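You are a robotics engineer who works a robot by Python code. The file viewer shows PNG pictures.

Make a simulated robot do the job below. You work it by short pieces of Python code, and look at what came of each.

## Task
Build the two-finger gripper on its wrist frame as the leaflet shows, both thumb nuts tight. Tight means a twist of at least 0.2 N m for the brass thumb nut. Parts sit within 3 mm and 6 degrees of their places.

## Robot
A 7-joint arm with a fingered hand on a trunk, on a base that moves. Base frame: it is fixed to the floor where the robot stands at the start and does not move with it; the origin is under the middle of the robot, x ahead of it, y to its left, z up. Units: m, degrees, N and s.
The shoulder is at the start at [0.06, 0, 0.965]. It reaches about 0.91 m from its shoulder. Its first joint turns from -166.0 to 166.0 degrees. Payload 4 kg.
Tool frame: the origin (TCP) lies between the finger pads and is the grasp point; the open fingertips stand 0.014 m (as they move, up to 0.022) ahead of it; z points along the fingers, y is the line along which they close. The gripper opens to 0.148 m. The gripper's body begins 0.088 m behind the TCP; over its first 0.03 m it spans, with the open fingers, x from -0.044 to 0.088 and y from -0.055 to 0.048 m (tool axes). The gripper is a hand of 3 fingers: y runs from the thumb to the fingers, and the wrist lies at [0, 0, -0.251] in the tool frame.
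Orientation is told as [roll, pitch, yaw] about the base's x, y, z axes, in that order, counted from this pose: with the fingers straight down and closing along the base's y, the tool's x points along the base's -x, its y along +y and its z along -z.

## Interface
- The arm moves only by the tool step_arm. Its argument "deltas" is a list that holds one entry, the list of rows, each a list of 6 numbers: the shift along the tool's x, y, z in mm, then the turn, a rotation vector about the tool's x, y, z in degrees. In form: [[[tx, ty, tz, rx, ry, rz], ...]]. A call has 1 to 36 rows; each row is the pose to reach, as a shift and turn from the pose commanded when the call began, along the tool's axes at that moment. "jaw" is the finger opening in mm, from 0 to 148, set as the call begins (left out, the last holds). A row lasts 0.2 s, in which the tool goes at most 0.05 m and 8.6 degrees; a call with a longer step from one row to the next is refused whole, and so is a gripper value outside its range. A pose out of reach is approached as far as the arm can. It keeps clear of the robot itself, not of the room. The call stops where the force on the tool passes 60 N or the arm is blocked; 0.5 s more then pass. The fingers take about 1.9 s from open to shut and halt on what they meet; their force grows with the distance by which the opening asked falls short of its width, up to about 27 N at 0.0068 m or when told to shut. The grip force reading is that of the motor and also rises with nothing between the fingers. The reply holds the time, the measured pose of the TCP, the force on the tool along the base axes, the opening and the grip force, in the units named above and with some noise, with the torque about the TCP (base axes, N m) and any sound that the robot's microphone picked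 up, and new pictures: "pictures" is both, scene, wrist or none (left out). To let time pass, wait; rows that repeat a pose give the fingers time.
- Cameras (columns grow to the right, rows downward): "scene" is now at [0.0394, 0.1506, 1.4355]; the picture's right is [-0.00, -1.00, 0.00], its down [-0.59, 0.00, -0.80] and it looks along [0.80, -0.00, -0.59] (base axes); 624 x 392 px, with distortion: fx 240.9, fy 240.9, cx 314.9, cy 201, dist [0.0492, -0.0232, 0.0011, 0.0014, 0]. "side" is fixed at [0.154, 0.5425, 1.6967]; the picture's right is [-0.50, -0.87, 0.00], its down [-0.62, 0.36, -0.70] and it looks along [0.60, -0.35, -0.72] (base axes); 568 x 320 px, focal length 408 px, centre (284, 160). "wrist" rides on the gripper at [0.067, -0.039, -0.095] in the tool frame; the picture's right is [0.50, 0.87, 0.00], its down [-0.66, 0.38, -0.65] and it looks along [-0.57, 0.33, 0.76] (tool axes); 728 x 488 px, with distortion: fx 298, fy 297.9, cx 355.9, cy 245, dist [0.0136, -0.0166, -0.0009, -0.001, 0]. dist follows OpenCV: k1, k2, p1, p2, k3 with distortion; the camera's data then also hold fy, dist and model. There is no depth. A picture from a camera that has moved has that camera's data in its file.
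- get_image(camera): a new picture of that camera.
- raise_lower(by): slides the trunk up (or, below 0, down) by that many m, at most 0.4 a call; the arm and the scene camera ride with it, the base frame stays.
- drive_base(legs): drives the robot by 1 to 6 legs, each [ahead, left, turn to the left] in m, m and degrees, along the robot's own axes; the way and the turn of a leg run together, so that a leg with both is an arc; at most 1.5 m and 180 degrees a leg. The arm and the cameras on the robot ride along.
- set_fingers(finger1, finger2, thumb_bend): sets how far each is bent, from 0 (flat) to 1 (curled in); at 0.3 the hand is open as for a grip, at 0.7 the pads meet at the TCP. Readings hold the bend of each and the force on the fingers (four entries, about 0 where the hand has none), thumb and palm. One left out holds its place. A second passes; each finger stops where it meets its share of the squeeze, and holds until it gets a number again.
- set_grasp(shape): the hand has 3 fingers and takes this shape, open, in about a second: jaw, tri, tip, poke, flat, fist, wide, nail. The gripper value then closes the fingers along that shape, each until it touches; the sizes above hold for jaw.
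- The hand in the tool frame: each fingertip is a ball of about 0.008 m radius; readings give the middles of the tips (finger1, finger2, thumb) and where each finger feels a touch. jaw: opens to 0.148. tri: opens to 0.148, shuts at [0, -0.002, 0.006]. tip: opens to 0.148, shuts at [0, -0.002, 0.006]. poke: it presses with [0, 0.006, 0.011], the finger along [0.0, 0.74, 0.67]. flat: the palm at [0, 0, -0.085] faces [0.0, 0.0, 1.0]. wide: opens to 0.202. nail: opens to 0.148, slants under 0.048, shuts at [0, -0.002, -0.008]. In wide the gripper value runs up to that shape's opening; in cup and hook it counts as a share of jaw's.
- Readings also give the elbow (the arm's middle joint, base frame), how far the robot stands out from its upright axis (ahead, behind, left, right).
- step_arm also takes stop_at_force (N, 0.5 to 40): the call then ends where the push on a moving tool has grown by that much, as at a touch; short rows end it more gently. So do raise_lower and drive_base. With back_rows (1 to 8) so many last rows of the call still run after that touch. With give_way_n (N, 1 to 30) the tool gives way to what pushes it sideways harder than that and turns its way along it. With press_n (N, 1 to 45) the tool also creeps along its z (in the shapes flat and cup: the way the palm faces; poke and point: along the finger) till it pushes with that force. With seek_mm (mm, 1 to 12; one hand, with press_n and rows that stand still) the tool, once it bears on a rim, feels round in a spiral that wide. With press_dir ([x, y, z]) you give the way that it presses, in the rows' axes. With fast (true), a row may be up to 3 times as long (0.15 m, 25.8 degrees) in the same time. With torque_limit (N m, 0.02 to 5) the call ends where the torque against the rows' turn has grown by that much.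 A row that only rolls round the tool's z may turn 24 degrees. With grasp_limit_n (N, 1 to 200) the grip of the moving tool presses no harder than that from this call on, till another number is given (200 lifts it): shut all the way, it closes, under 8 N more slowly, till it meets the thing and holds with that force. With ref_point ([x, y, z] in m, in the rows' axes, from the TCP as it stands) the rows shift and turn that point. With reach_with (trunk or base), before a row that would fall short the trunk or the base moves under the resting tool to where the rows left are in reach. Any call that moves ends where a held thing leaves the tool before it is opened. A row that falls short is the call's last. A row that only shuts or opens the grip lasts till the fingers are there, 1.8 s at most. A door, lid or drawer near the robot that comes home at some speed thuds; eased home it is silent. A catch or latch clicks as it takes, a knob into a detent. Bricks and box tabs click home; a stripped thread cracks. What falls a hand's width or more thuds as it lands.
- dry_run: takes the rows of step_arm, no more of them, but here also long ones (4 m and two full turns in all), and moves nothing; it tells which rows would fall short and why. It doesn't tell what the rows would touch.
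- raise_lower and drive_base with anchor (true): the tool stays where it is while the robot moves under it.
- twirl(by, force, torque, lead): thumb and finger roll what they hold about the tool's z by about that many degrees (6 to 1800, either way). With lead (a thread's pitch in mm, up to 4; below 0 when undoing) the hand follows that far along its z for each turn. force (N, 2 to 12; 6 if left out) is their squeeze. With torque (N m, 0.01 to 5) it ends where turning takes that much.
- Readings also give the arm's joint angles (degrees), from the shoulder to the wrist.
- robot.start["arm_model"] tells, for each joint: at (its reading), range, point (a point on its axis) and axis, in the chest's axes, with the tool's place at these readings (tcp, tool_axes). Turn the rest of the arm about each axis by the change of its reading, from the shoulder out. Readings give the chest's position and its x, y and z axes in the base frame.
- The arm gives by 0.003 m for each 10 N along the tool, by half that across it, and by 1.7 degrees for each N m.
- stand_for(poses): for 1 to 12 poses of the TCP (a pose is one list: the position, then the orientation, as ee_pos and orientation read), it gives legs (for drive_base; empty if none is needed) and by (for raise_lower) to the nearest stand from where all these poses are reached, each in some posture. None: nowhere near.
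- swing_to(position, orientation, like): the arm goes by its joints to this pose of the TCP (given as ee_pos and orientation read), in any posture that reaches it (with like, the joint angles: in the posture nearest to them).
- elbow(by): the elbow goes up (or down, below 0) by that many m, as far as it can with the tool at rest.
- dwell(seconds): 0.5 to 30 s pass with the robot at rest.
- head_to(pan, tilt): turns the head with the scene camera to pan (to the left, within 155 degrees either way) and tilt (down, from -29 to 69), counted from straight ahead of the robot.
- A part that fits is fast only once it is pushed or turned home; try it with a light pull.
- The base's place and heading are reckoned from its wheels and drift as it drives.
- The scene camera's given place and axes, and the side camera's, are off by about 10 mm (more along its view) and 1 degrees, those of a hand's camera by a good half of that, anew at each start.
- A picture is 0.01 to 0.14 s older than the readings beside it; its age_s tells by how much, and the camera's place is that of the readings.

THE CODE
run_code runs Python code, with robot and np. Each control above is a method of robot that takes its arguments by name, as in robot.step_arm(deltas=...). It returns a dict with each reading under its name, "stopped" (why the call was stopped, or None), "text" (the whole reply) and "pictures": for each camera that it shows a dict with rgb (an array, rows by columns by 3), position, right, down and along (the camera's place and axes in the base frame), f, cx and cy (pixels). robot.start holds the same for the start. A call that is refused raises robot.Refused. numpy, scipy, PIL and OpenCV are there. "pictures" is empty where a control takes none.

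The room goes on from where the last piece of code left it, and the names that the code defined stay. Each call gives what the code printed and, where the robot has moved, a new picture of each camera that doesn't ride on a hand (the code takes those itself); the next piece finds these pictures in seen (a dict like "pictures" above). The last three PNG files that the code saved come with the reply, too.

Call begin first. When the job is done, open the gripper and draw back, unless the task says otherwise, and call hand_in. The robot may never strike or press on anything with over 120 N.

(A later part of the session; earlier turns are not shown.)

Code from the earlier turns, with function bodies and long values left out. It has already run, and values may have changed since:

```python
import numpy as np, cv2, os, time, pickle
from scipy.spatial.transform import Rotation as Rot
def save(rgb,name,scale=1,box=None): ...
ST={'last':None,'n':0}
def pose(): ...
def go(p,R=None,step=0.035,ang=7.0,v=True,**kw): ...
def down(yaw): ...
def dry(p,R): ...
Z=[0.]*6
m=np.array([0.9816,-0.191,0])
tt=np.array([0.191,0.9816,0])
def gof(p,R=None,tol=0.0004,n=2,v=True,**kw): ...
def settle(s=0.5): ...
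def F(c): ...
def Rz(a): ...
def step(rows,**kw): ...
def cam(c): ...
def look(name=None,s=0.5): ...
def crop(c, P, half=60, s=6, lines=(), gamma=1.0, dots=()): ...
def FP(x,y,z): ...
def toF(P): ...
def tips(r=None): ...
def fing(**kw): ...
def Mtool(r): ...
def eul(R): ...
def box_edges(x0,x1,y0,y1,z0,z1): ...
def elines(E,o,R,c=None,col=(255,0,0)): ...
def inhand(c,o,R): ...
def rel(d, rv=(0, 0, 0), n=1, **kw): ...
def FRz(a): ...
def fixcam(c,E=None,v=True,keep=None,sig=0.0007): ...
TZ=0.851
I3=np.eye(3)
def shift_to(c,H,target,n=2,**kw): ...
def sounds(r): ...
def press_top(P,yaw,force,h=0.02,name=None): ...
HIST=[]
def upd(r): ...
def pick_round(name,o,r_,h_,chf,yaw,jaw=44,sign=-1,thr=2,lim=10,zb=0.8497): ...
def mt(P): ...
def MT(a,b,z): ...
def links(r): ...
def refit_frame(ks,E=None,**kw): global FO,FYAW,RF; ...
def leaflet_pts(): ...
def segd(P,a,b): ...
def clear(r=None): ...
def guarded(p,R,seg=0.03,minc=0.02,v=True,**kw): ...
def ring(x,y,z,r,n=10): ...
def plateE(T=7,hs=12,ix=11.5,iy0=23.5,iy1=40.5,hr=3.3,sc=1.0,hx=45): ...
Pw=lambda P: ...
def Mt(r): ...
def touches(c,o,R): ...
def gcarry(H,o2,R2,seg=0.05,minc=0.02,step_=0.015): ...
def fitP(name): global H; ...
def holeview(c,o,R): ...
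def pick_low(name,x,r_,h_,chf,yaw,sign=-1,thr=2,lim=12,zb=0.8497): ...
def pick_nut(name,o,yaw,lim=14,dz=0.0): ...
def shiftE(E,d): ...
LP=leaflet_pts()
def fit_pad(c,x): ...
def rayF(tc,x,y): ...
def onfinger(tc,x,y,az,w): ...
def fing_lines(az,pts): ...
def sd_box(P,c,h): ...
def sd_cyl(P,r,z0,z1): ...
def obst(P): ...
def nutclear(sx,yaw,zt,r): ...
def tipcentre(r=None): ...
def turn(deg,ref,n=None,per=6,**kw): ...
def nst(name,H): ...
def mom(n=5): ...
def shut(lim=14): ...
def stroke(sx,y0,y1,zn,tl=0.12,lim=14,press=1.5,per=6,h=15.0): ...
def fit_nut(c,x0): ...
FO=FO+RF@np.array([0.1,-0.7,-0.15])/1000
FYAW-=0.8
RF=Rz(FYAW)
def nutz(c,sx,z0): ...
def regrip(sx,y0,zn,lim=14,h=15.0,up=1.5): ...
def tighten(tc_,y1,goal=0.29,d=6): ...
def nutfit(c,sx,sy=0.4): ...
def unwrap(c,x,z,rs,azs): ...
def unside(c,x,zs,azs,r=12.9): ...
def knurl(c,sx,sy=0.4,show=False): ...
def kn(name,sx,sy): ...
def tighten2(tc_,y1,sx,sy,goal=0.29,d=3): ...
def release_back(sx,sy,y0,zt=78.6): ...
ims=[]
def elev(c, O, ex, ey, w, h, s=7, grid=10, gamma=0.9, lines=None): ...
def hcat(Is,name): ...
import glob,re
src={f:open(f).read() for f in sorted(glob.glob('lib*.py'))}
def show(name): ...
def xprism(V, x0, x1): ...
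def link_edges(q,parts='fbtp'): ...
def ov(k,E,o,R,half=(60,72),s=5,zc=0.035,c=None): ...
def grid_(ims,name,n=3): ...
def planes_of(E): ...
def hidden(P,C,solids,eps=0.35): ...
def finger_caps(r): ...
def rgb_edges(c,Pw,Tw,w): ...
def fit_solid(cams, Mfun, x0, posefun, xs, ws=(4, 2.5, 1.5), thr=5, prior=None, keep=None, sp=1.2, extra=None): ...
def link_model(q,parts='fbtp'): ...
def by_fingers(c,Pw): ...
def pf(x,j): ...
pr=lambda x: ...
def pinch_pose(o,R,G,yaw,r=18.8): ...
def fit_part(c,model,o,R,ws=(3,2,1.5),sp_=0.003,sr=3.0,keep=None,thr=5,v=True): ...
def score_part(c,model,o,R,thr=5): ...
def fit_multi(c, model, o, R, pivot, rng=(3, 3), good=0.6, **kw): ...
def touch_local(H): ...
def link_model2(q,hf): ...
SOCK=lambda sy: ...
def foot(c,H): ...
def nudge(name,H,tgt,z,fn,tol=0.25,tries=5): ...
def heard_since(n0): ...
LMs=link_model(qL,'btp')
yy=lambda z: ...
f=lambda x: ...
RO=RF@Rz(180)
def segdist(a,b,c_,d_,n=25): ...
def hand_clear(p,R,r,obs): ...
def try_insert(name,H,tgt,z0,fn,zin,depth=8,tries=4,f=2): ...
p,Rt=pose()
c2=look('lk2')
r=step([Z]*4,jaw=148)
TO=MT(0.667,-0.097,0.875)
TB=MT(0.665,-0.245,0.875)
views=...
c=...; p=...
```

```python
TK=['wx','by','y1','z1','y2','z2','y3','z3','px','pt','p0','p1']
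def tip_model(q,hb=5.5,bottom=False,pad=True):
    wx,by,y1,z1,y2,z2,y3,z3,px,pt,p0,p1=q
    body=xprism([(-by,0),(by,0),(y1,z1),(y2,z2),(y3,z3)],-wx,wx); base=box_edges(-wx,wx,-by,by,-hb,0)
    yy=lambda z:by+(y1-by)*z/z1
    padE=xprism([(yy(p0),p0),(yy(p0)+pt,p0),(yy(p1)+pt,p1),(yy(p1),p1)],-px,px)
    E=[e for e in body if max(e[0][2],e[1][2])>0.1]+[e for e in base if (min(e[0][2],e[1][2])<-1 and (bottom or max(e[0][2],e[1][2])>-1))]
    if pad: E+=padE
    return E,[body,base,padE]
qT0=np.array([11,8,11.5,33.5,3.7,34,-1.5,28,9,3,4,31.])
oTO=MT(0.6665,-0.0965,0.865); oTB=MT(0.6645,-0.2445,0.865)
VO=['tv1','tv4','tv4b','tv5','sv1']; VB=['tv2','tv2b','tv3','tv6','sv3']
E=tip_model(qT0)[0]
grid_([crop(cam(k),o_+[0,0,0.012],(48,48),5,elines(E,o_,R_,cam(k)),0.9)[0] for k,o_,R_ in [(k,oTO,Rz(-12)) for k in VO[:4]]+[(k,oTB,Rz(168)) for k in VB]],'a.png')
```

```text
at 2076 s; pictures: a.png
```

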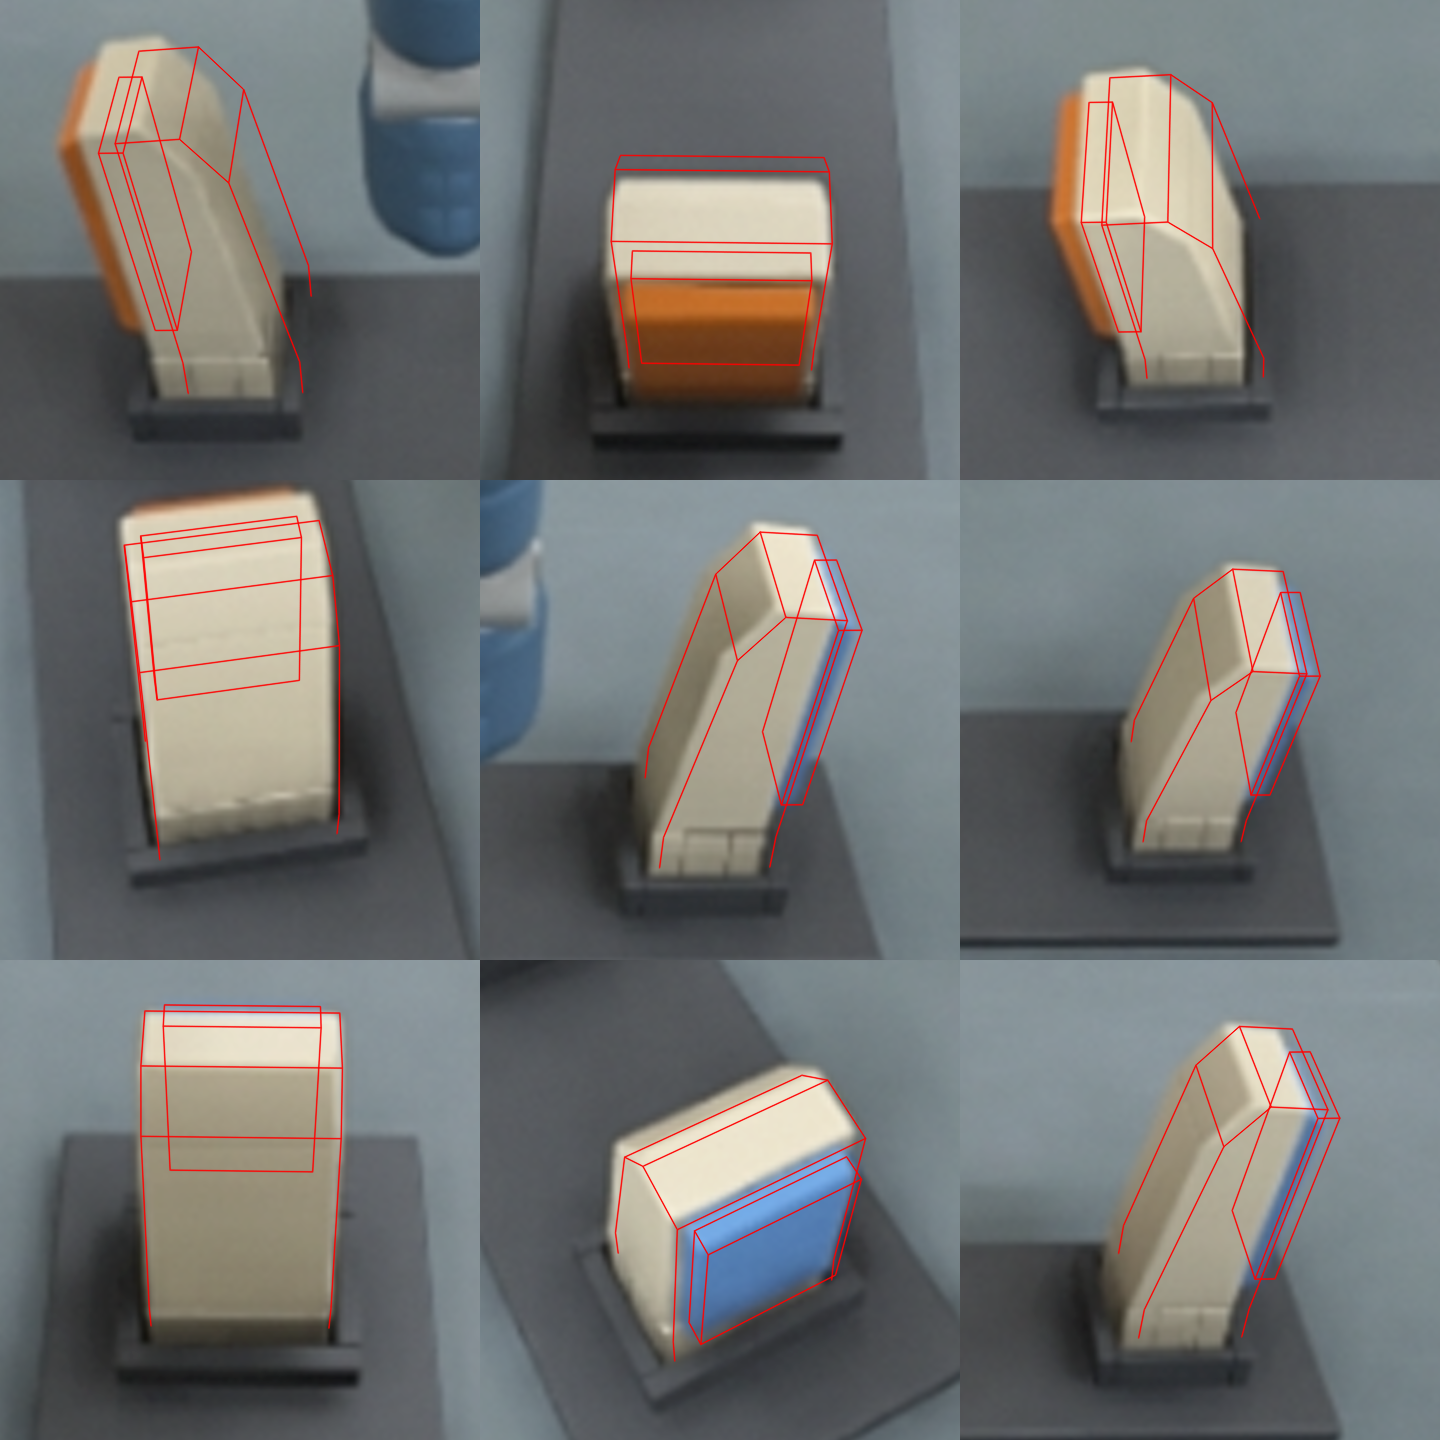

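```python
oTO=MT(0.6662,-0.0923,0.8655); oTB=MT(0.6645,-0.2428,0.8655)
cams=[cam(k) for k in VO+VB]
def pf(x,j):
    d=x[21+3*j:24+3*j]/1000
    if j<5: return x[12:15]+d,Rz(x[15])
    return x[16:19]+d,Rz(x[19])
x0=np.r_[qT0,oTO,-11,oTB,168.5,0,np.zeros(30)]
pr=lambda x:np.r_[(x[:12]-qT0)/3,x[20],x[21:]/0.3,(x[18]-x[14])/0.0002]
def tip_model_line(q,**kw):
    E,sol=tip_model(q,**kw); wx,by=q[:2]
    return E+[e for e in box_edges(-wx,wx,-by,by,-1,0) if min(e[0][2],e[1][2])>-0.1 and abs(e[0][0]-e[1][0])>1],sol
x,info=fit_solid(cams,lambda x,j:tip_model(x[:12]),x0,pf,np.r_[np.ones(12),[.001]*3,1,[.001]*3,1,1,np.ones(30)],ws=(3,2,1.5),prior=pr,sp=1.5)
print(info['n'],info['of'],info['med']); print({k:float(v) for k,v in zip(TK,x[:12].round(2))}); print(mt(x[12:15]),x[15],mt(x[16:19]),x[19]); print(x[21:].reshape(-1,3).round(2))
qT=x[:12].copy(); xT=x.copy(); E=tip_model_line(qT)[0]
grid_([crop(cams[j],pf(x,j)[0]+[0,0,0.012],(48,48),5,elines(E,*pf(x,j),cams[j]),0.9)[0] for j in (0,1,2,3,5,6,7,8,9)],'a.png')
```

```text
1097 1599 0.1
{'wx': 11.02, 'by': 7.86, 'y1': 11.76, 'z1': 33.44, 'y2': 3.85, 'z2': 34.36, 'y3': -1.75, 'z3': 28.31, 'px': 9.61, 'pt': 3.16, 'p0': 3.43, 'p1': 29.78}
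[ 0.667  -0.0926  0.8659] -11.262262875986938 [ 0.6644 -0.2428  0.8659] 167.56870648650175
[[-0.01  0.4  -0.02]
 [-0.   -0.04  0.02]
 [-0.76 -0.93 -0.  ]
 [-0.8  -0.39 -0.02]
 [ 0.05  0.06  0.16]
 [-0.01 -0.05  0.  ]
 [-0.04  0.   -0.03]
 [ 0.08 -0.64  0.04]
 [-0.01  0.06 -1.12]
 [ 0.01  1.05 -0.62]]
at 2076 s; pictures: a.png
```

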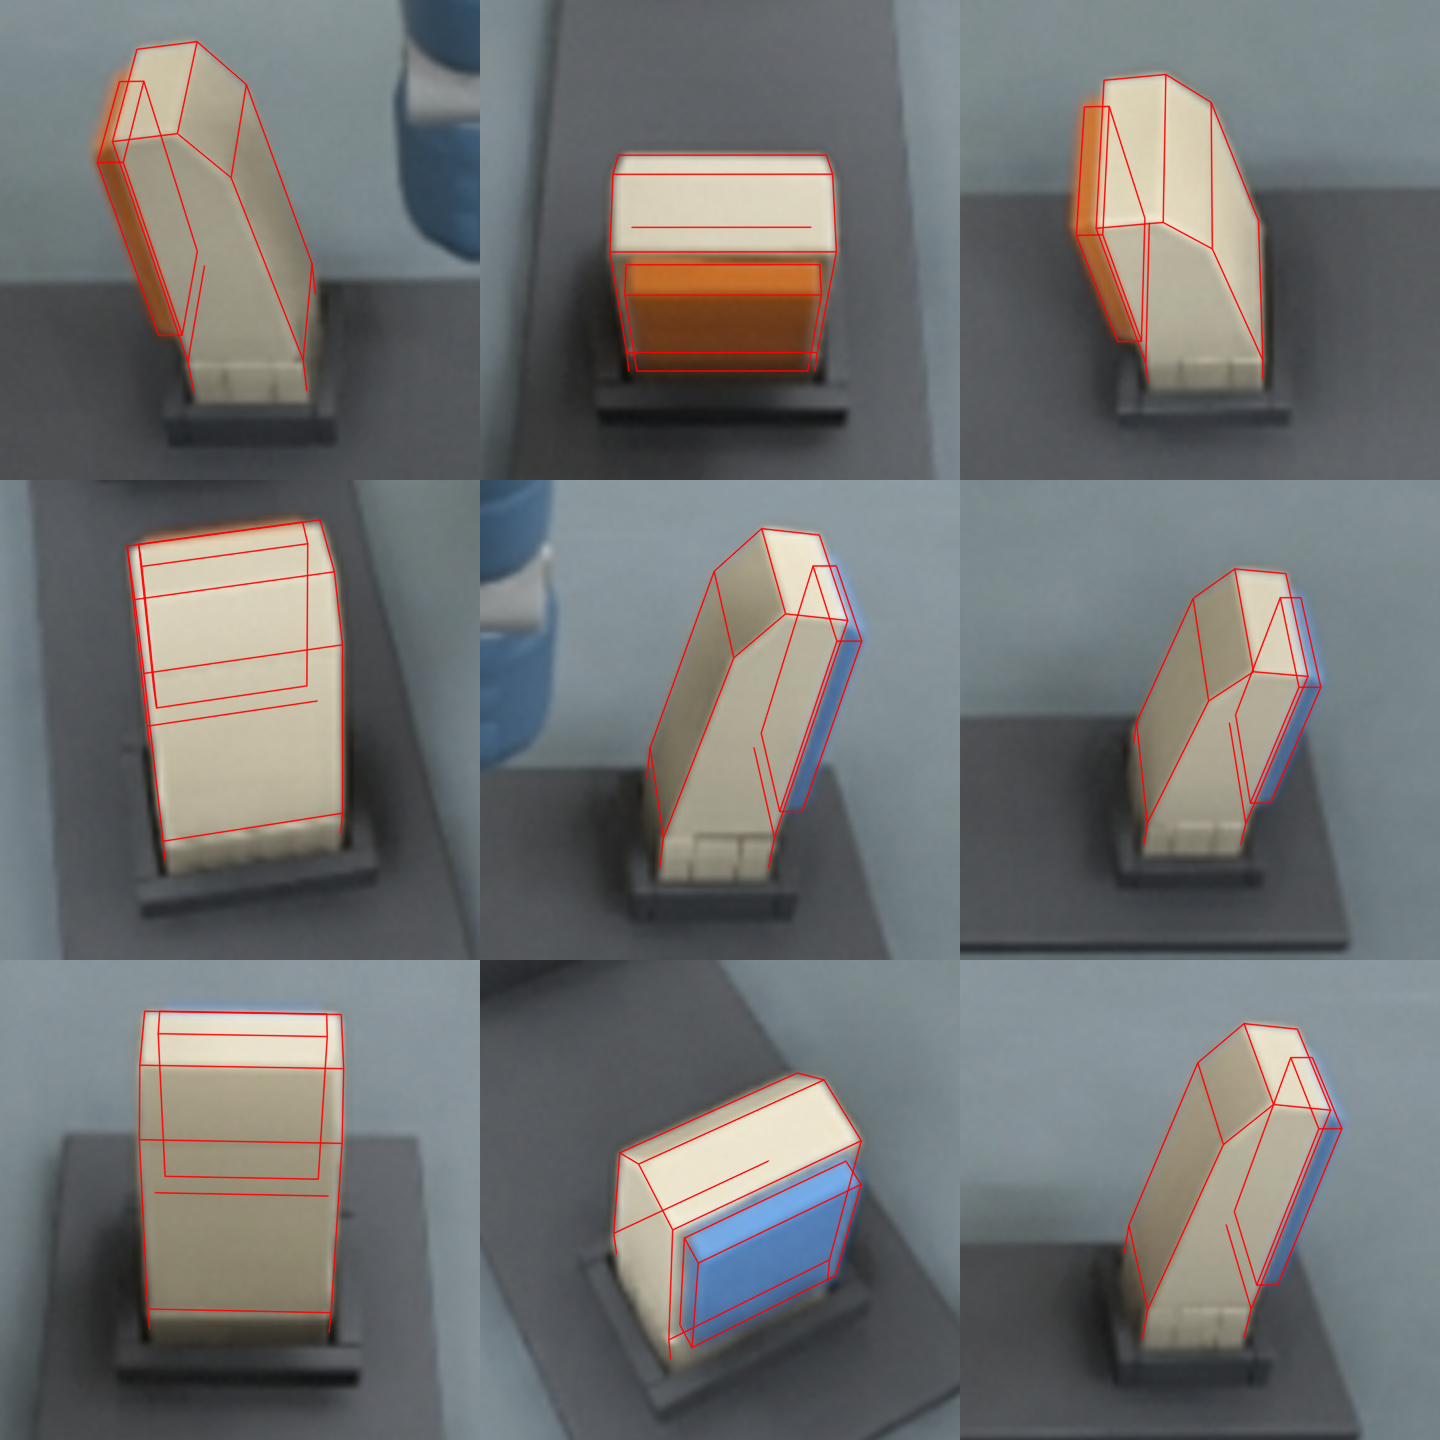

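```python
oTO,RTO=xT[12:15].copy(),Rz(xT[15]); oTB,RTB=xT[16:19].copy(),Rz(xT[19])
for nm,ks,o0,R0 in [('blue',['lk1','lk2','bp14'],FP(0,32,80.6),RF),('orange',['lk1','lk2','op8'],FP(0,-32,80.6),RO)]:
    cams=[fixcam(cam(k)) for k in ks]
    pf_=lambda x,j:(o0+x[:3],Rot.from_rotvec(np.radians(x[3:])).as_matrix()@R0)
    x,info=fit_solid(cams,lambda x,j:LMs,np.zeros(6),pf_,[.001]*3+[1]*3,ws=(3,2,1.5),prior=lambda x:np.r_[x[:3]/0.002,x[3:]/2])
    o,R=pf_(x,0); print(nm,toF(o).round(2),eul(R0.T@R).round(2),'tab top',toF(o+R@np.array([0,14.9,71])/1000).round(2),info['n'],info['med'])
    if nm=='blue': LB=(o,R); ims=[crop(c_,o+R@[0,0.012,0.052],(48,48),5,elines(LMs[0],o,R,c_),0.9)[0] for c_ in cams]
    else: LO=(o,R); ims+=[crop(c_,o+R@[0,0.012,0.052],(48,48),5,elines(LMs[0],o,R,c_),0.9)[0] for c_ in cams]
grid_(ims,'a.png')
GT=np.array([0,2.0,12.0])/1000
guarded(MT(0.665,-0.25,0.96),down(-42),seg=0.07,v=False)
fing(finger1=0.56,thumb_bend=0.56,finger2=0.57); settle(1.0); fing(finger1=0.56,thumb_bend=0.56,finger2=0.57)
pP,RP=pinch_pose(oTB,RTB,GT,-132.2,r=21); print(pP)
guarded(pP+[0,0,0.06],RP,seg=0.07,v=False); print(tips())
TMr=tip_model(qT)
c=look('tb0'); o,R=fit_part(c,TMr,oTB,RTB,sp_=0.0007,sr=0.5)
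save(crop(c,o+[0,0,0.015],(90,70),7,elines(TMr[0],o,R,c),0.9)[0],'b.png')
```

```text
fixcam [-0.43 -0.24  0.18] 166 0.134
  fixcam [0.24 0.03 0.29] 155 0.124
  fixcam [ 0.34 -0.29  0.56] 179 0.108
blue [ 0.15 32.25 80.44] [-0.22 -0.3  -0.81] tab top [  0.    47.42 151.39] 584 0.226
  fixcam [-0.43 -0.24  0.18] 166 0.134
  fixcam [0.24 0.03 0.29] 155 0.124
  fixcam [ 0.16 -0.5   0.17] 139 0.071
orange [  0.56 -32.23  80.39] [0.12 0.6  1.58] tab top [  0.23 -47.   151.42] 536 0.214
   >> 2080.4 ['out of reach, approached as far as the arm can: row 1 (row 1: joint 7 '] []
   >> 2080.9 ['out of reach, approached as far as the arm can: row 1 (row 1: joint 7 '] []
{'finger1': 0.56, 'thumb_bend': 0.56, 'finger2': 0.57} [0.47, 0.48, 0.56] (r49.0 a30 z11.3) (r47.8 a150 z11.0) (r49.9 a-90 z10.8) [0.1, 0.1, 0.0, 0.1, 0.0, 0.0] 0.0699 0.0 None
{'finger1': 0.56, 'thumb_bend': 0.56, 'finger2': 0.57} [0.56, 0.56, 0.56] (r34.0 a30 z6.4) (r34.0 a149 z6.0) (r34.0 a-89 z6.5) [0.1, 0.0, 0.0, 0.0, 0.1, 0.0] 0.0439 0.0 None
[ 0.5948 -0.3681  0.8719]
   >> 2098.4 ['stops so far: 1, the hardest at 60 N', 'stopped in row 3: the force on the tool passed its limit at 60 N (the '] []
go time_s=2098.4 ee_pos=[0.6179, -0.3787, 0.8655] orientation=[-0.7, -0.9, -27.0] ft_force=[3.1, 5.2, 8.7] moment=[0.21, -0.01, -0.11] grip_width=0.0455 grip_force=6.0 stopped=stopped in row 3: the force on the tool passed its limit at 60 N (the readings are from after the stop); the commanded pose is now the measured one
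Traceback (most recent call last):
  File "code189", line 14, in <module>
    guarded(pP+[0,0,0.06],RP,seg=0.07,v=False); print(tips())
    ~~~~~~~^^^^^^^^^^^^^^^^^^^^^^^^^^^^^^^^^^^
  File "code77", line 25, in guarded
    if r['stopped'] or d<minc: raise RuntimeError(f'guard {d} {k} {r["stopped"]}')
                               ^^^^^^^^^^^^^^^^^^^^^^^^^^^^^^^^^^^^^^^^^^^^^^^^^^^
RuntimeError: guard 0.3626572976498354 upper stopped in row 3: the force on the tool passed its limit at 60 N (the readings are from after the stop); the commanded pose is now the measured one
at 2098 s; hardest force stop 60 N; pictures: scene, side, a.png
```

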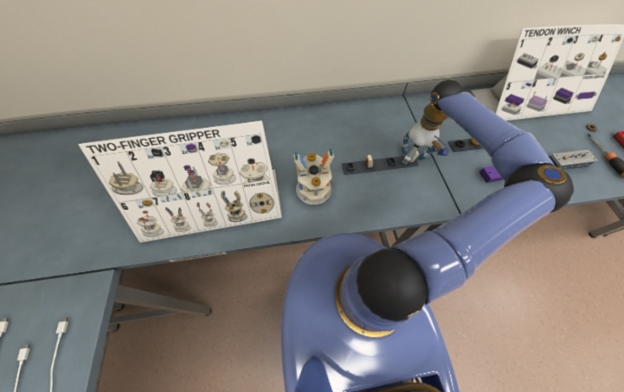

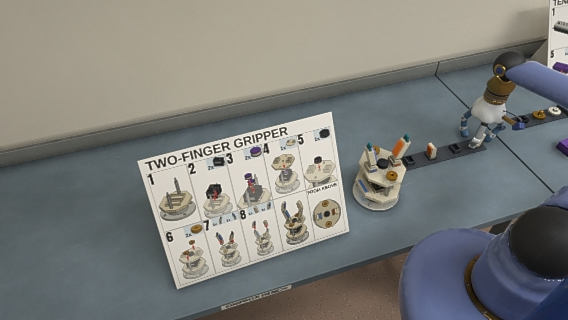

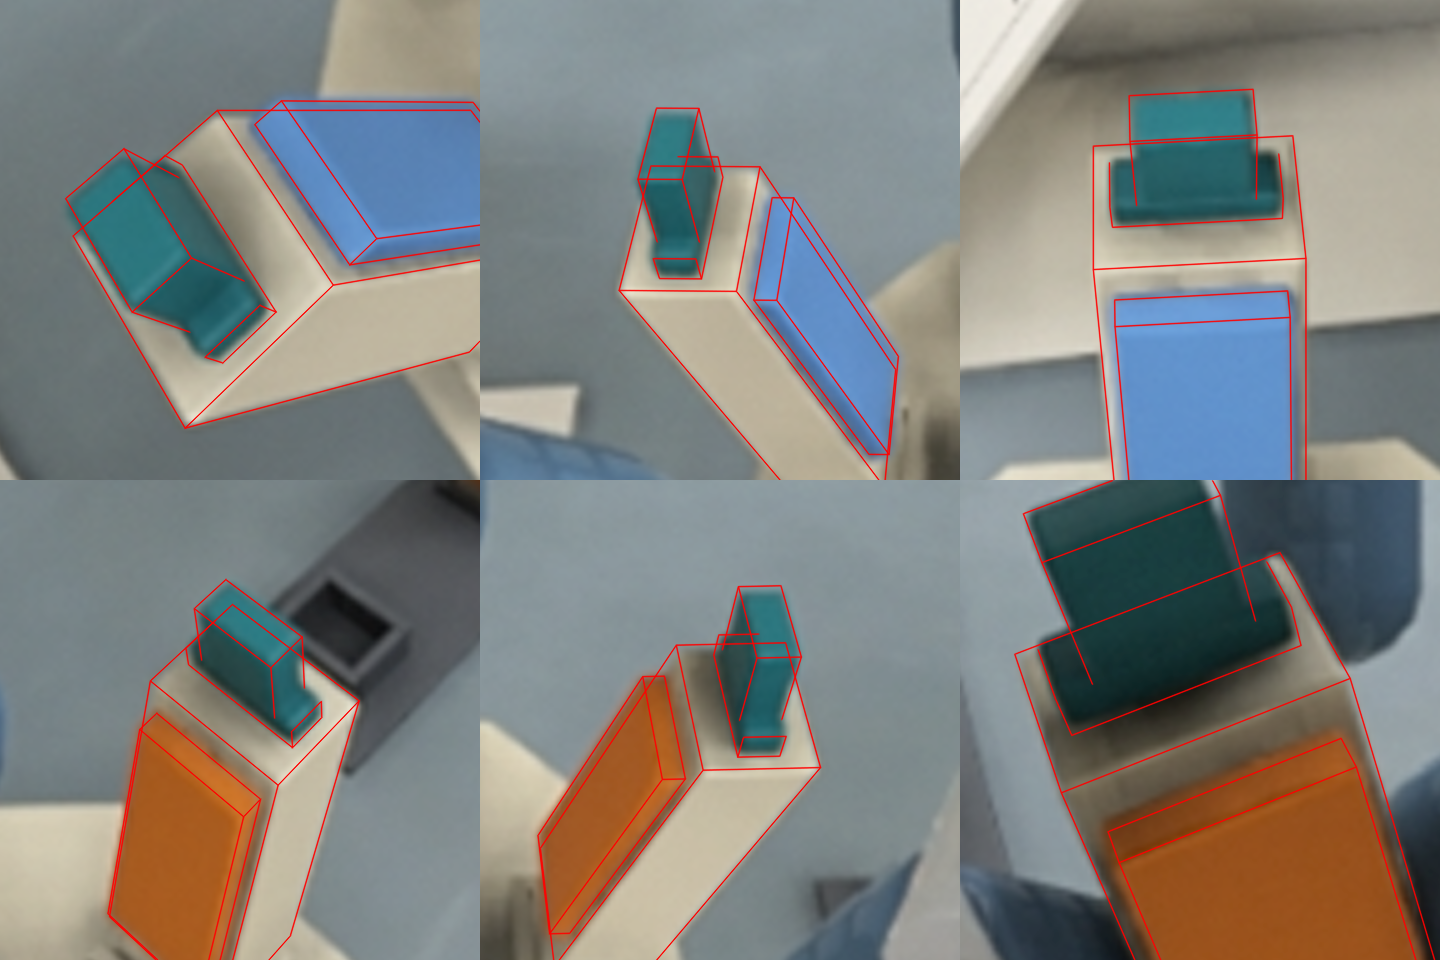

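```python
for h in HIST:
    if h['time_s']>2074: print(h['time_s'],h['ee_pos'],h['orientation'],h['joint angles'],'chest z',h['chest position'][2],'F',h['ft_force'],(h['stopped'] or '')[:40])
for h in HIST:
    if 2080<h['time_s']<2081.5 or h['time_s']>2098: print([l for l in h['text'].split('\n') if 'reach' in l or 'stop' in l or 'heard' in l])
c=look('x0'); save(F(c),'a.png'); print(ST['last']['text'])
print([j['range'] for j in robot.start['arm_model']['joints']] if 'joints' in robot.start['arm_model'] else robot.start['arm_model'])
```

```text
2074.7 [0.6132, -0.3245, 0.9381] [0.1, -0.2, 26.4] [37.3, 39.7, 9.2, 95.4, -7.8, 45.7, -152.0] chest z 1.1532 F [-0.6, -0.2, -0.2] 
2075.9 [0.6053, -0.3728, 0.9344] [-0.2, -0.1, 20.0] [40.3, 43.6, 7.6, 88.2, -7.0, 48.4, -150.9] chest z 1.1532 F [-0.8, 0.2, 0.5] 
2076.4 [0.6052, -0.3727, 0.9344] [-0.2, -0.2, 20.0] [40.3, 43.5, 7.6, 88.3, -7.0, 48.3, -150.9] chest z 1.1532 F [0.9, 0.5, -0.1] 
2077.6 [0.6056, -0.3728, 0.9274] [-0.1, -0.1, 35.7] [42.8, 44.6, 11.5, 88.3, -10.8, 48.0, -163.8] chest z 1.1532 F [0.4, -0.6, 0.8] 
2080.0 [0.6028, -0.3746, 0.9088] [-0.2, -0.1, 81.5] [78.5, 86.6, 87.2, 88.3, -86.5, 87.0, -172.6] chest z 1.155 F [-0.6, -0.2, -1.0] 
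2080.4 [0.6043, -0.3738, 0.9078] [-0.3, 0.2, 82.0] [78.4, 86.4, 87.0, 88.7, -86.6, 86.8, -172.6] chest z 1.1546 F [0.2, -0.3, -0.1] 
2080.9 [0.6042, -0.3729, 0.9092] [-0.3, 0.1, 82.0] [78.6, 88.6, 89.8, 89.1, -88.7, 89.5, -172.3] chest z 1.1521 F [-0.7, 0.2, -0.2] 
2082.2 [0.604, -0.3728, 0.9087] [-0.4, 0.3, 81.9] [78.5, 88.6, 89.7, 89.1, -88.7, 89.5, -172.3] chest z 1.1523 F [0.1, -0.9, -0.6] 
2083.2 [0.604, -0.3728, 0.9087] [-0.4, 0.2, 81.9] [78.6, 88.6, 89.7, 89.1, -88.7, 89.5, -172.3] chest z 1.1523 F [0.1, 0.6, -0.2] 
2084.0 [0.604, -0.3728, 0.9087] [-0.4, 0.2, 81.9] [78.5, 88.6, 89.7, 89.1, -88.7, 89.5, -172.3] chest z 1.1523 F [0.0, 0.1, 0.7] 
2085.2 [0.6068, -0.3716, 0.9061] [-0.3, 0.2, 63.9] [78.2, 89.9, 90.2, 88.7, -90.1, 90.0, -154.2] chest z 1.1545 F [-0.2, -0.3, 0.1] 
2087.8 [0.6067, -0.3767, 0.8989] [-0.6, -0.2, 9.2] [77.9, 87.2, 89.2, 87.6, -87.8, 89.1, -100.2] chest z 1.1342 F [0.6, -0.3, 0.0] 
2093.4 [0.6014, -0.3823, 0.8799] [0.2, -0.1, -117.9] [78.4, 87.7, 86.1, 87.2, -87.8, 86.2, 25.9] chest z 1.1373 F [-0.7, 0.3, 0.6] 
2097.5 [0.6156, -0.3776, 0.8626] [0.2, -0.6, -31.1] [75.7, 86.6, 82.2, 84.6, -85.8, 82.1, -61.2] chest z 1.1332 F [-0.2, 6.2, 54.9] 
2098.4 [0.6179, -0.3787, 0.8655] [-0.7, -0.9, -27.0] [75.8, 85.0, 82.0, 85.7, -85.3, 82.0, -64.6] chest z 1.1295 F [3.1, 5.2, 8.7] stopped in row 3: the force on the tool 
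['out of reach, approached as far as the arm can: row 1 (row 1: joint 7 at its end (1 is at the shoulder); short by 0.002 m and 5.0 degrees)']
['out of reach, approached as far as the arm can: row 1 (row 1: joint 7 at its end (1 is at the shoulder); short by 0.003 m and 5.0 degrees)']
['stops so far: 1, the hardest at 60 N', 'stopped in row 3: the force on the tool passed its limit at 60 N (the readings are from after the stop); the commanded pose is now the measured one']
   >> 2098.9 ['stops so far: 1, the hardest at 60 N'] []
time_s: 2098.9
ee_pos: [0.6178, -0.379, 0.865]
orientation: [-0.6, -0.8, -26.5]
ft_force: [3.6, 4.4, 8.6]
mean force: [2.89, 5.01, 9.11]
moment: [0.15, 0.1, -0.16]
grip_width: 0.0457
grip_force: 5.6
shape: fingers
bend: [0.59, 0.52, 0.56]
finger forces: [10.3, 0.0, 0.1, 0.1, 1.8, 0.1]
fingertips: [[0.0229, 0.0231, 0.001], [-0.0396, 0.0129, 0.0054], [-0.0001, -0.0337, 0.0055]]
touch: [[0.0222, 0.0174, 0.0076], -, [0.0032, -0.0366, 0.0148]]
joint angles: [75.8, 85.1, 81.9, 85.6, -85.3, 81.9, -64.9]
elbow: [0.2954, -0.3282, 1.1574]
trunk travel left (down, up): [-0.57, 0.02]
robot x, y, heading: [0.1805, 0.0161, -10.7]
stands out: [0.578, 0.35, 0.327, 0.387]
chest position: [0.1796, 0.0152, 1.1311]
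chest axes: [[0.9824, -0.1866, 0.0002], [0.1866, 0.9824, -0.0007], [-0.0001, 0.0007, 1.0]]
head pan, tilt: [-10.0, 61.9]
stops so far: 1, the hardest at 60 N
{'at': [14.81, -2.63, -20.79, 104.33, -0.96, 78.13, -125.37], 'range': [[-164.0, 164.0], [-84.0, 118.0], [-147.0, 147.0], [2.0, 147.0], [-164.0, 164.0], [-115.0, 115.0], [-172.0, 172.0]], 'point': [[0.06, 0.0, -0.1617], [0.06, 0.0, 0.0002], [0.0555, 0.0012, 0.1011], [0.0747, -0.0173, 0.338], [0.1631, -0.0808, 0.3524], [0.3385, -0.2054, 0.3072], [0.3385, -0.2054, 0.2372]], 'axis': [[0.0, 0.0, -1.0], [0.2555, 0.9668, 0.0], [-0.0443, 0.0117, 0.9989], [0.5817, 0.8132, 0.0163], [0.7979, -0.5666, -0.2057], [0.579, 0.8153, 0.0], [0.0, -0.0001, -1.0]], 'slides': [False, False, False, False, False, False, False], 'tcp': [0.3385, -0.2054, 0.0565], 'tool_axes': [[-1.0, 0.0001, 0.0], [0.0001, 1.0, -0.0001], [0.0, -0.0001, -1.0]]}
at 2099 s; pictures: scene, side, a.png
```

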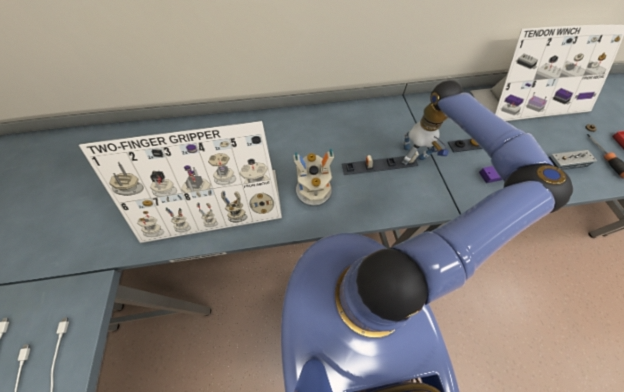

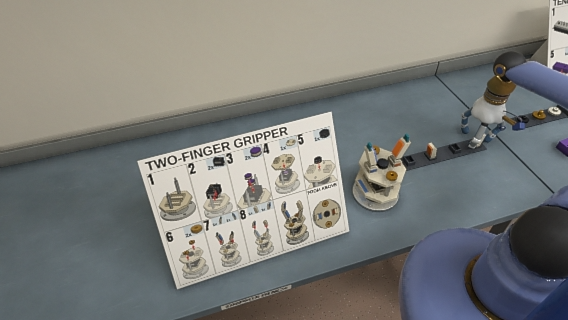

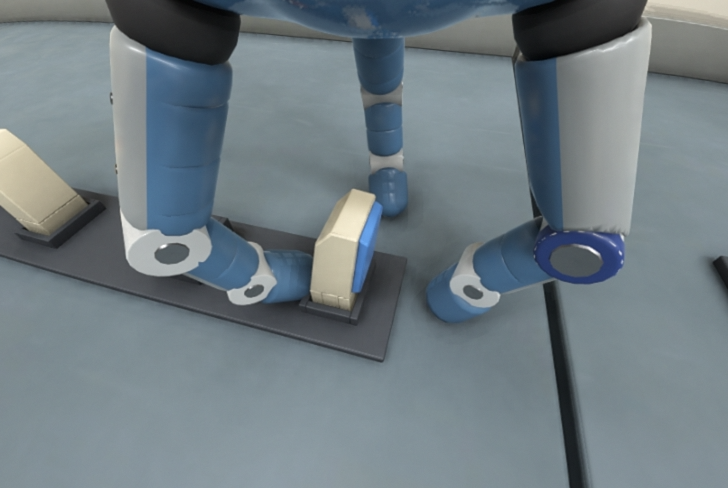

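```python
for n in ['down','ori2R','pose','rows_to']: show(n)
print([l for s_ in src.values() for l in s_.split('\n') if re.match(r'R0\s*=',l) or ';R0=' in l.replace(' ','')])
print(R0)
# which globals do my helpers rely on, and which did I assign lately?
import types,dis
used=set()
for k,v in list(globals().items()):
    if isinstance(v,types.FunctionType) and v.__module__==down.__module__:
        def walk(co):
            for i in dis.get_instructions(co):
                if i.opname=='LOAD_GLOBAL': used.add(i.argval)
            for cc in co.co_consts:
                if isinstance(cc,types.CodeType): walk(cc)
        walk(v.__code__)
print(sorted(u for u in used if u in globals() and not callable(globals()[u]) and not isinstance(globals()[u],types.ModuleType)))
```

```text
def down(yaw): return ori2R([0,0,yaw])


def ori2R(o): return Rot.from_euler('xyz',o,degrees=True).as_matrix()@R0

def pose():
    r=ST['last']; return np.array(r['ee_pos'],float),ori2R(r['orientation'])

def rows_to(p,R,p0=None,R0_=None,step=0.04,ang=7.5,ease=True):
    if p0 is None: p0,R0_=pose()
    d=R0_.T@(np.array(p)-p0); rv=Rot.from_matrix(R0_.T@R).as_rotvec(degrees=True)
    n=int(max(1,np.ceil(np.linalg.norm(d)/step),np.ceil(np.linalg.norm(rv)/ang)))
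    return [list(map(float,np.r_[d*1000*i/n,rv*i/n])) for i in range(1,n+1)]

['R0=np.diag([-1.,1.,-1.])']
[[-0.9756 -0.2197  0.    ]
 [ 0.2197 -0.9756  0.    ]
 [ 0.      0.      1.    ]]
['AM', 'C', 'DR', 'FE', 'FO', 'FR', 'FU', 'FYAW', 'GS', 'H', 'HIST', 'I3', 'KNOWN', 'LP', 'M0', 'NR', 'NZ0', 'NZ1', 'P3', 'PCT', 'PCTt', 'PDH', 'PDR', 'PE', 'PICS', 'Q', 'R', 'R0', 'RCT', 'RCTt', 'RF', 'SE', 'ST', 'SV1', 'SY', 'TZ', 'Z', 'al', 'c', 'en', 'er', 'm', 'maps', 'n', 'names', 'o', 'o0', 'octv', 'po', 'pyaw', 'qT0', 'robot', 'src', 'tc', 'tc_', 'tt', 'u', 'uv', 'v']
at 2099 s; pictures: none, as the robot has not moved
```

```python
R0=np.diag([-1.,1.,-1.])
def ori2R(o): return Rot.from_euler('xyz',o,degrees=True).as_matrix()@np.diag([-1.,1.,-1.])
print(m,tt,Z,I3.ravel(),FO,FYAW,TZ,np.shape(LP)); p,R=pose(); print(p,R.round(2))
r=rel([0,0,3],n=3); print(r['ee_pos'],r['ft_force'],r['finger forces'],tips())
assert r['ee_pos'][2]>0.866
r=rel(tt*3+[0,0,12],n=6,stop_at_force=4); print(r['stopped'],r['ee_pos'],r['ft_force'],r['finger forces'],tips())
c=look('x1'); save(F(c),'a.png')
```

```text
[ 0.9816 -0.191   0.    ] [0.191  0.9816 0.    ] [0.0, 0.0, 0.0, 0.0, 0.0, 0.0] [1. 0. 0. 0. 1. 0. 0. 0. 1.] [0.6115 0.0014 0.8973] -12.69332927418146 0.851 (2400, 3)
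[ 0.6178 -0.379   0.865 ] [[-0.89  0.45  0.01]
 [ 0.45  0.89 -0.02]
 [-0.01 -0.01 -1.  ]]
   >> 2100.0 ['stops so far: 1, the hardest at 60 N'] []
[0.6176, -0.3789, 0.8654] [2.4, 3.2, 5.2] [7.4, 0.3, 0.1, 0.0, 0.0, 0.1] (r32.5 a45 z1.0) (r32.1 a148 z5.5) (r33.7 a-90 z5.5)
Traceback (most recent call last):
  File "code192", line 5, in <module>
    assert r['ee_pos'][2]>0.866
           ^^^^^^^^^^^^^^^^^^^^
AssertionError
at 2100 s; pictures: scene, side
```

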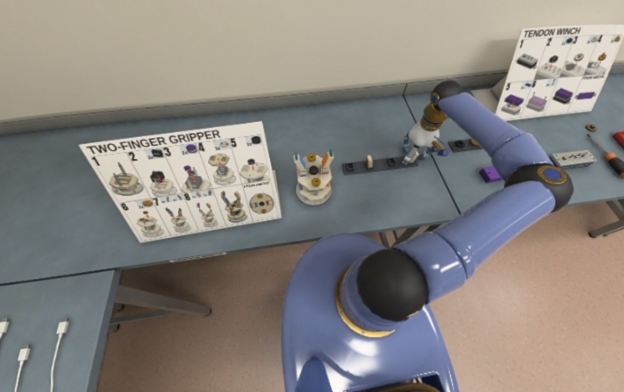

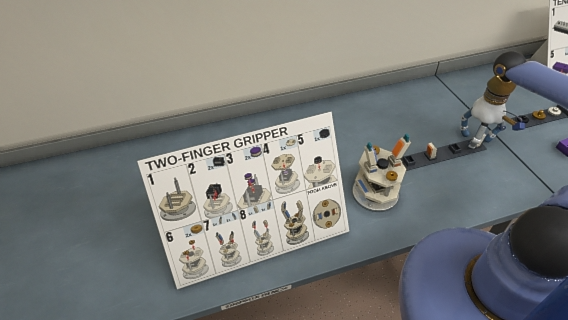

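```python
r=rel(tt*4+[0,0,8],n=6); print(r['stopped'],r['ee_pos'],r['ft_force'],r['finger forces'],tips())
r=rel(tt*2+[0,0,12],n=6); print(r['stopped'],r['ee_pos'],r['ft_force'],r['finger forces'],tips())
c=look('x1'); save(F(c),'a.png')
```

```text
>> 2101.5 ['stops so far: 1, the hardest at 60 N'] []
None [0.6186, -0.3778, 0.8725] [0.6, 1.5, -0.7] [1.2, 0.0, 0.1, 0.0, 0.1, 0.1] (r32.9 a38 z3.1) (r34.1 a151 z5.9) (r33.7 a-90 z5.5)
   >> 2103.0 ['stops so far: 1, the hardest at 60 N'] []
None [0.6166, -0.3752, 0.8828] [0.1, 0.0, 0.0] [0.0, 0.0, 0.0, 0.0, 0.0, 0.1] (r32.1 a34 z2.6) (r34.1 a151 z5.9) (r33.7 a-90 z5.5)
   >> 2103.5 ['stops so far: 1, the hardest at 60 N'] []
at 2104 s; pictures: scene, side, a.png
```

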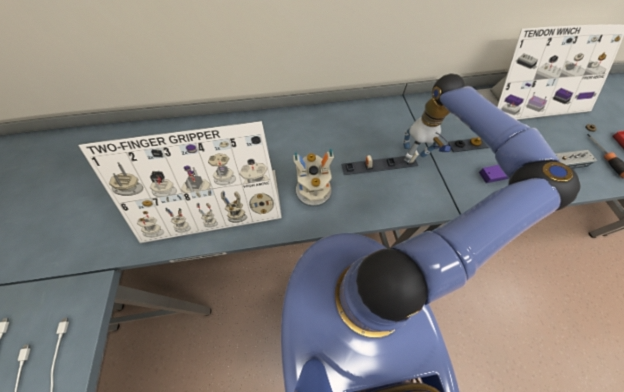

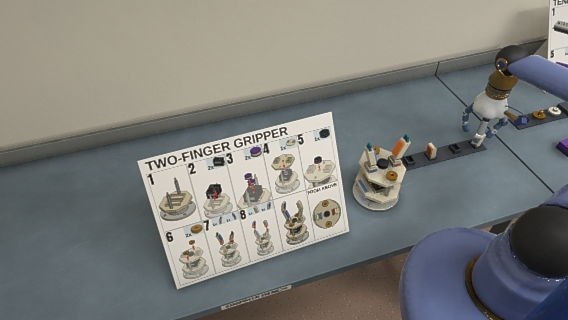

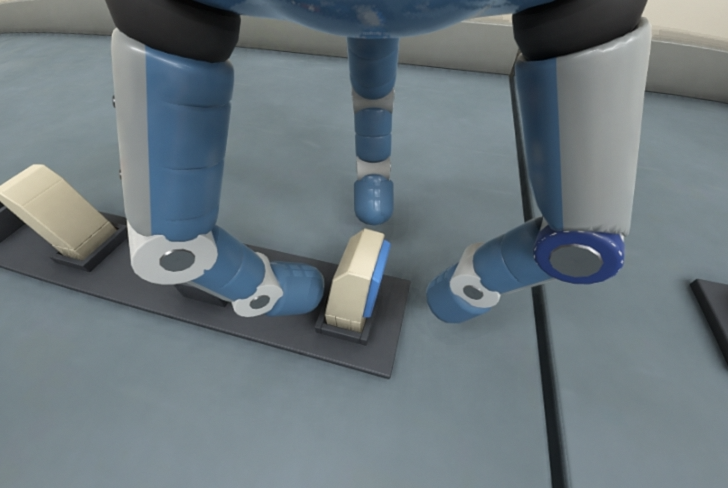

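```python
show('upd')
r=rel([0,0,30],n=6,stop_at_force=4); print(r['stopped'],r['ee_pos'])
r=rel([0,0,80],n=5); print(r['stopped'],r['ee_pos'],r['joint angles'],r['elbow'])
r=upd(robot.elbow(by=0.15)); print(r['stopped'],r['ee_pos'],r['orientation'],r['joint angles'],r['elbow'],r['chest position'])
r=upd(robot.elbow(by=0.12)); print(r['stopped'],r['ee_pos'],r['orientation'],r['joint angles'],r['elbow'],r['chest position'])
```

```text
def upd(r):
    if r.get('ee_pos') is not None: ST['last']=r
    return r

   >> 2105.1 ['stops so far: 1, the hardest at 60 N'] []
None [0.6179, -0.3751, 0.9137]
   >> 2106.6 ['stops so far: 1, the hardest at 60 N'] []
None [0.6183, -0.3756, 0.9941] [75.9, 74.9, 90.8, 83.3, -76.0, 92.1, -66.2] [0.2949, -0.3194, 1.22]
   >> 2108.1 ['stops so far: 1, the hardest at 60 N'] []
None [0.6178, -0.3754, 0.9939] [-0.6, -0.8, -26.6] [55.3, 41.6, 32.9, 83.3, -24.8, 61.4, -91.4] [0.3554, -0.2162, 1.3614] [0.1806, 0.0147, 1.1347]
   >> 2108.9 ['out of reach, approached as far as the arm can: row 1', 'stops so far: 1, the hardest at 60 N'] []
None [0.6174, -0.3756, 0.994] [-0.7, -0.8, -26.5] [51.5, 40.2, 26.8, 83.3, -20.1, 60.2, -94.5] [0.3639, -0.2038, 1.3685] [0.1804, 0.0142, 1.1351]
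at 2109 s; pictures: scene, side
```

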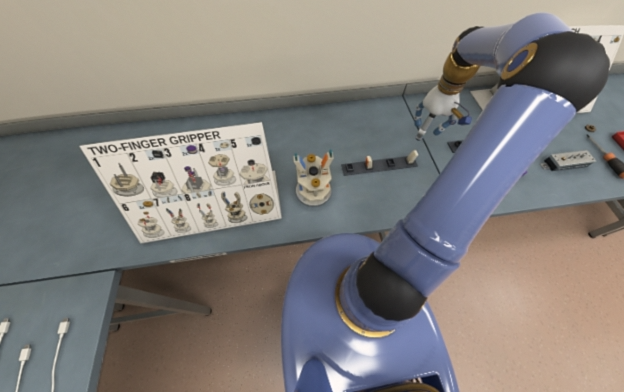

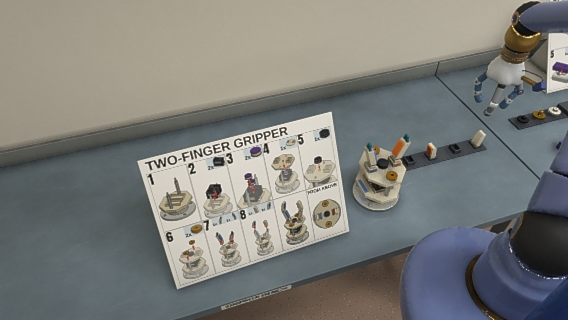

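```python
def upd(r):
    if r.get('ee_pos') is not None: ST['last']=r; HIST.append({k:v for k,v in r.items() if k!='pictures'})
    L_=[l[:70] for l in r.get('text','').split('\n') if l.startswith('heard') or l.startswith('out of reach') or 'force on the tool passed' in l or 'left the tool' in l]
    if L_: print('   >>',r.get('time_s'),L_)
    return r
r=upd(robot.raise_lower(by=0.018)); print(r['ee_pos'],r['chest position'])
r=step([Z]*5,jaw=100); r=step([Z]*5,jaw=148); print(tips())
def safe(p,R,seg=0.05,minc=0.02):
    # straight move in short legs; stops on a touch or when the arm is off its line
    p=np.array(p,float); p0,Ra=pose(); rv=Rot.from_matrix(R@Ra.T).as_rotvec(); n=int(max(1,np.ceil(np.linalg.norm(p-p0)/seg),np.ceil(np.degrees(np.linalg.norm(rv))/20)))
    assert abs(R[2,2]+1)<0.1
    t_=dry(p,R)
    if not t_.startswith('every'): print(t_); raise RuntimeError('short')
    for i in range(1,n+1):
        pi=p0+(p-p0)*i/n; r=go(pi,Rot.from_rotvec(rv*i/n).as_matrix()@Ra,v=False,step=0.02,ang=5)
        if r['stopped'] or clear()[0]<minc or np.linalg.norm(np.array(r['ee_pos'])-pi)>0.006: raise RuntimeError(f'guard {clear()} {r["stopped"]} {r["ee_pos"]} {pi}')
    return r
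safe(MT(0.62,-0.19,0.97),down(-42)); c=look('x2')
TMr=tip_model(qT)
for nm,oo,RR in (('orange',oTO,RTO),('blue',oTB,RTB)):
    o,R,sc=fit_multi(c,TMr,oo,RR,np.array([0,0,-0.01]),(2,2),good=0.5,sp_=0.001,sr=1); print(nm,sc,((o-oo)*1000).round(2),eul(RR.T@R).round(1))
save(F(c),'a.png')
```

```text
[0.6174, -0.3754, 1.0112] [0.1802, 0.015, 1.1514]
(r81.6 a30 z5.5) (r81.5 a149 z5.7) (r81.9 a-90 z5.4)
orange 0.57 [ 0.93  1.79 -2.32] [-0.3 -0.5 -1.5]
blue 0.68 [-0.59  1.14 -0.54] [-0.7 -1.8 -0.1]
at 2116 s; pictures: scene, side, a.png
```

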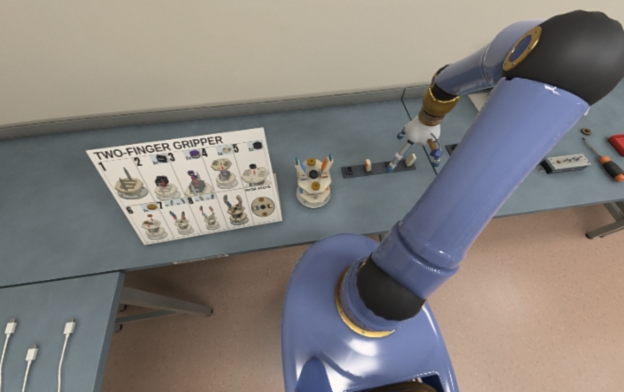

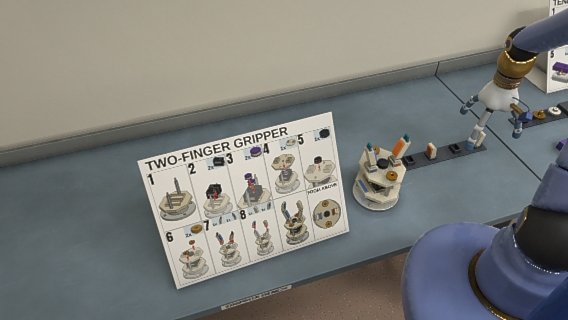

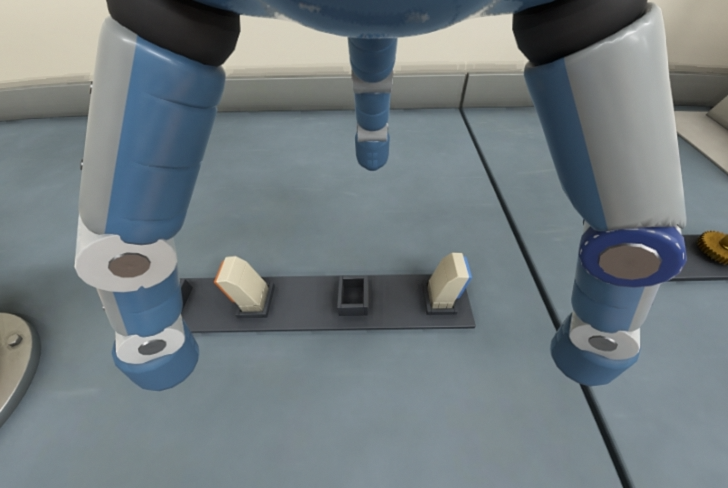

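```python
fing(finger1=0.56,thumb_bend=0.56,finger2=0.57); settle(1.2); print(tips())
pP,RP=pinch_pose(oTB,RTB,GT,-132.2,r=21); print(pP,mt(pP))
safe(pP+[0,0,0.07],RP); print(ST['last']['joint angles'],ST['last']['orientation'])
c=look('tb0'); o,R=fit_part(c,TMr,oTB,RTB,sp_=0.0007,sr=0.7)
r=gof(pP+[0,0,0.02],RP,stop_at_force=3,v=False); print(r['stopped'])
r=gof(pP+[0,0,0.001],RP,stop_at_force=3); c=look('tb1'); o,R,sc=fit_multi(c,TMr,oTB,RTB,np.array([0,0,-0.01]),(2,2),good=0.55,sp_=0.0007,sr=0.7); print(sc,(o-oTB)*1000,eul(RTB.T@R))
Hh=inhand(c,o,R); g=(Hh[0]+Hh[1]@GT)*1000; print('grip point in tool',g.round(2),'want',(Mtool(21)*1000).round(2),tips(),ST['last']['finger forces'])
save(crop(c,o+[0,0,0.015],(110,80),6,elines(TMr[0],o,R,c),0.9)[0],'a.png')
```

```text
{'finger1': 0.56, 'thumb_bend': 0.56, 'finger2': 0.57} [0.48, 0.49, 0.56] (r46.1 a29 z10.5) (r45.4 a149 z10.5) (r47.2 a-90 z10.5) [0.0, 0.0, 0.1, 0.0, 0.0, 0.0] 0.0656 0.1 None
(r34.7 a28 z6.8) (r33.0 a150 z6.6) (r34.3 a-90 z6.6)
[ 0.6031 -0.3775  0.8839] [ 0.6641 -0.2553  0.8839]
[35.3, 41.9, -0.4, 86.3, 0.5, 52.0, -4.5] [-0.4, 0.1, -132.1]
  fit d [ 0.59  0.07 -0.77] [-0.04  0.07  0.45] 100 140 0.088 sd [0.16 0.33 0.61 0.56 0.36 0.73]
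None
gof time_s=2130.8 ee_pos=[0.6025, -0.378, 0.8861] orientation=[-0.1, 0.4, -131.7] ft_force=[-0.1, 0.5, 0.0] moment=[0.03, 0.05, 0.01] grip_width=0.044 grip_force=0.0 stopped=None
0.62 [ 0.4584 -0.303  -0.4657] [-0.2423  0.1692  1.3112]
grip point in tool [10.03 -4.71  8.18] want [ 9.09 -5.25  6.  ] (r34.1 a31 z6.4) (r33.0 a150 z6.6) (r34.3 a-90 z6.6) [0.0, 0.1, 0.1, 0.1, 0.0, 0.0]
at 2131 s; pictures: scene, side, a.png
```

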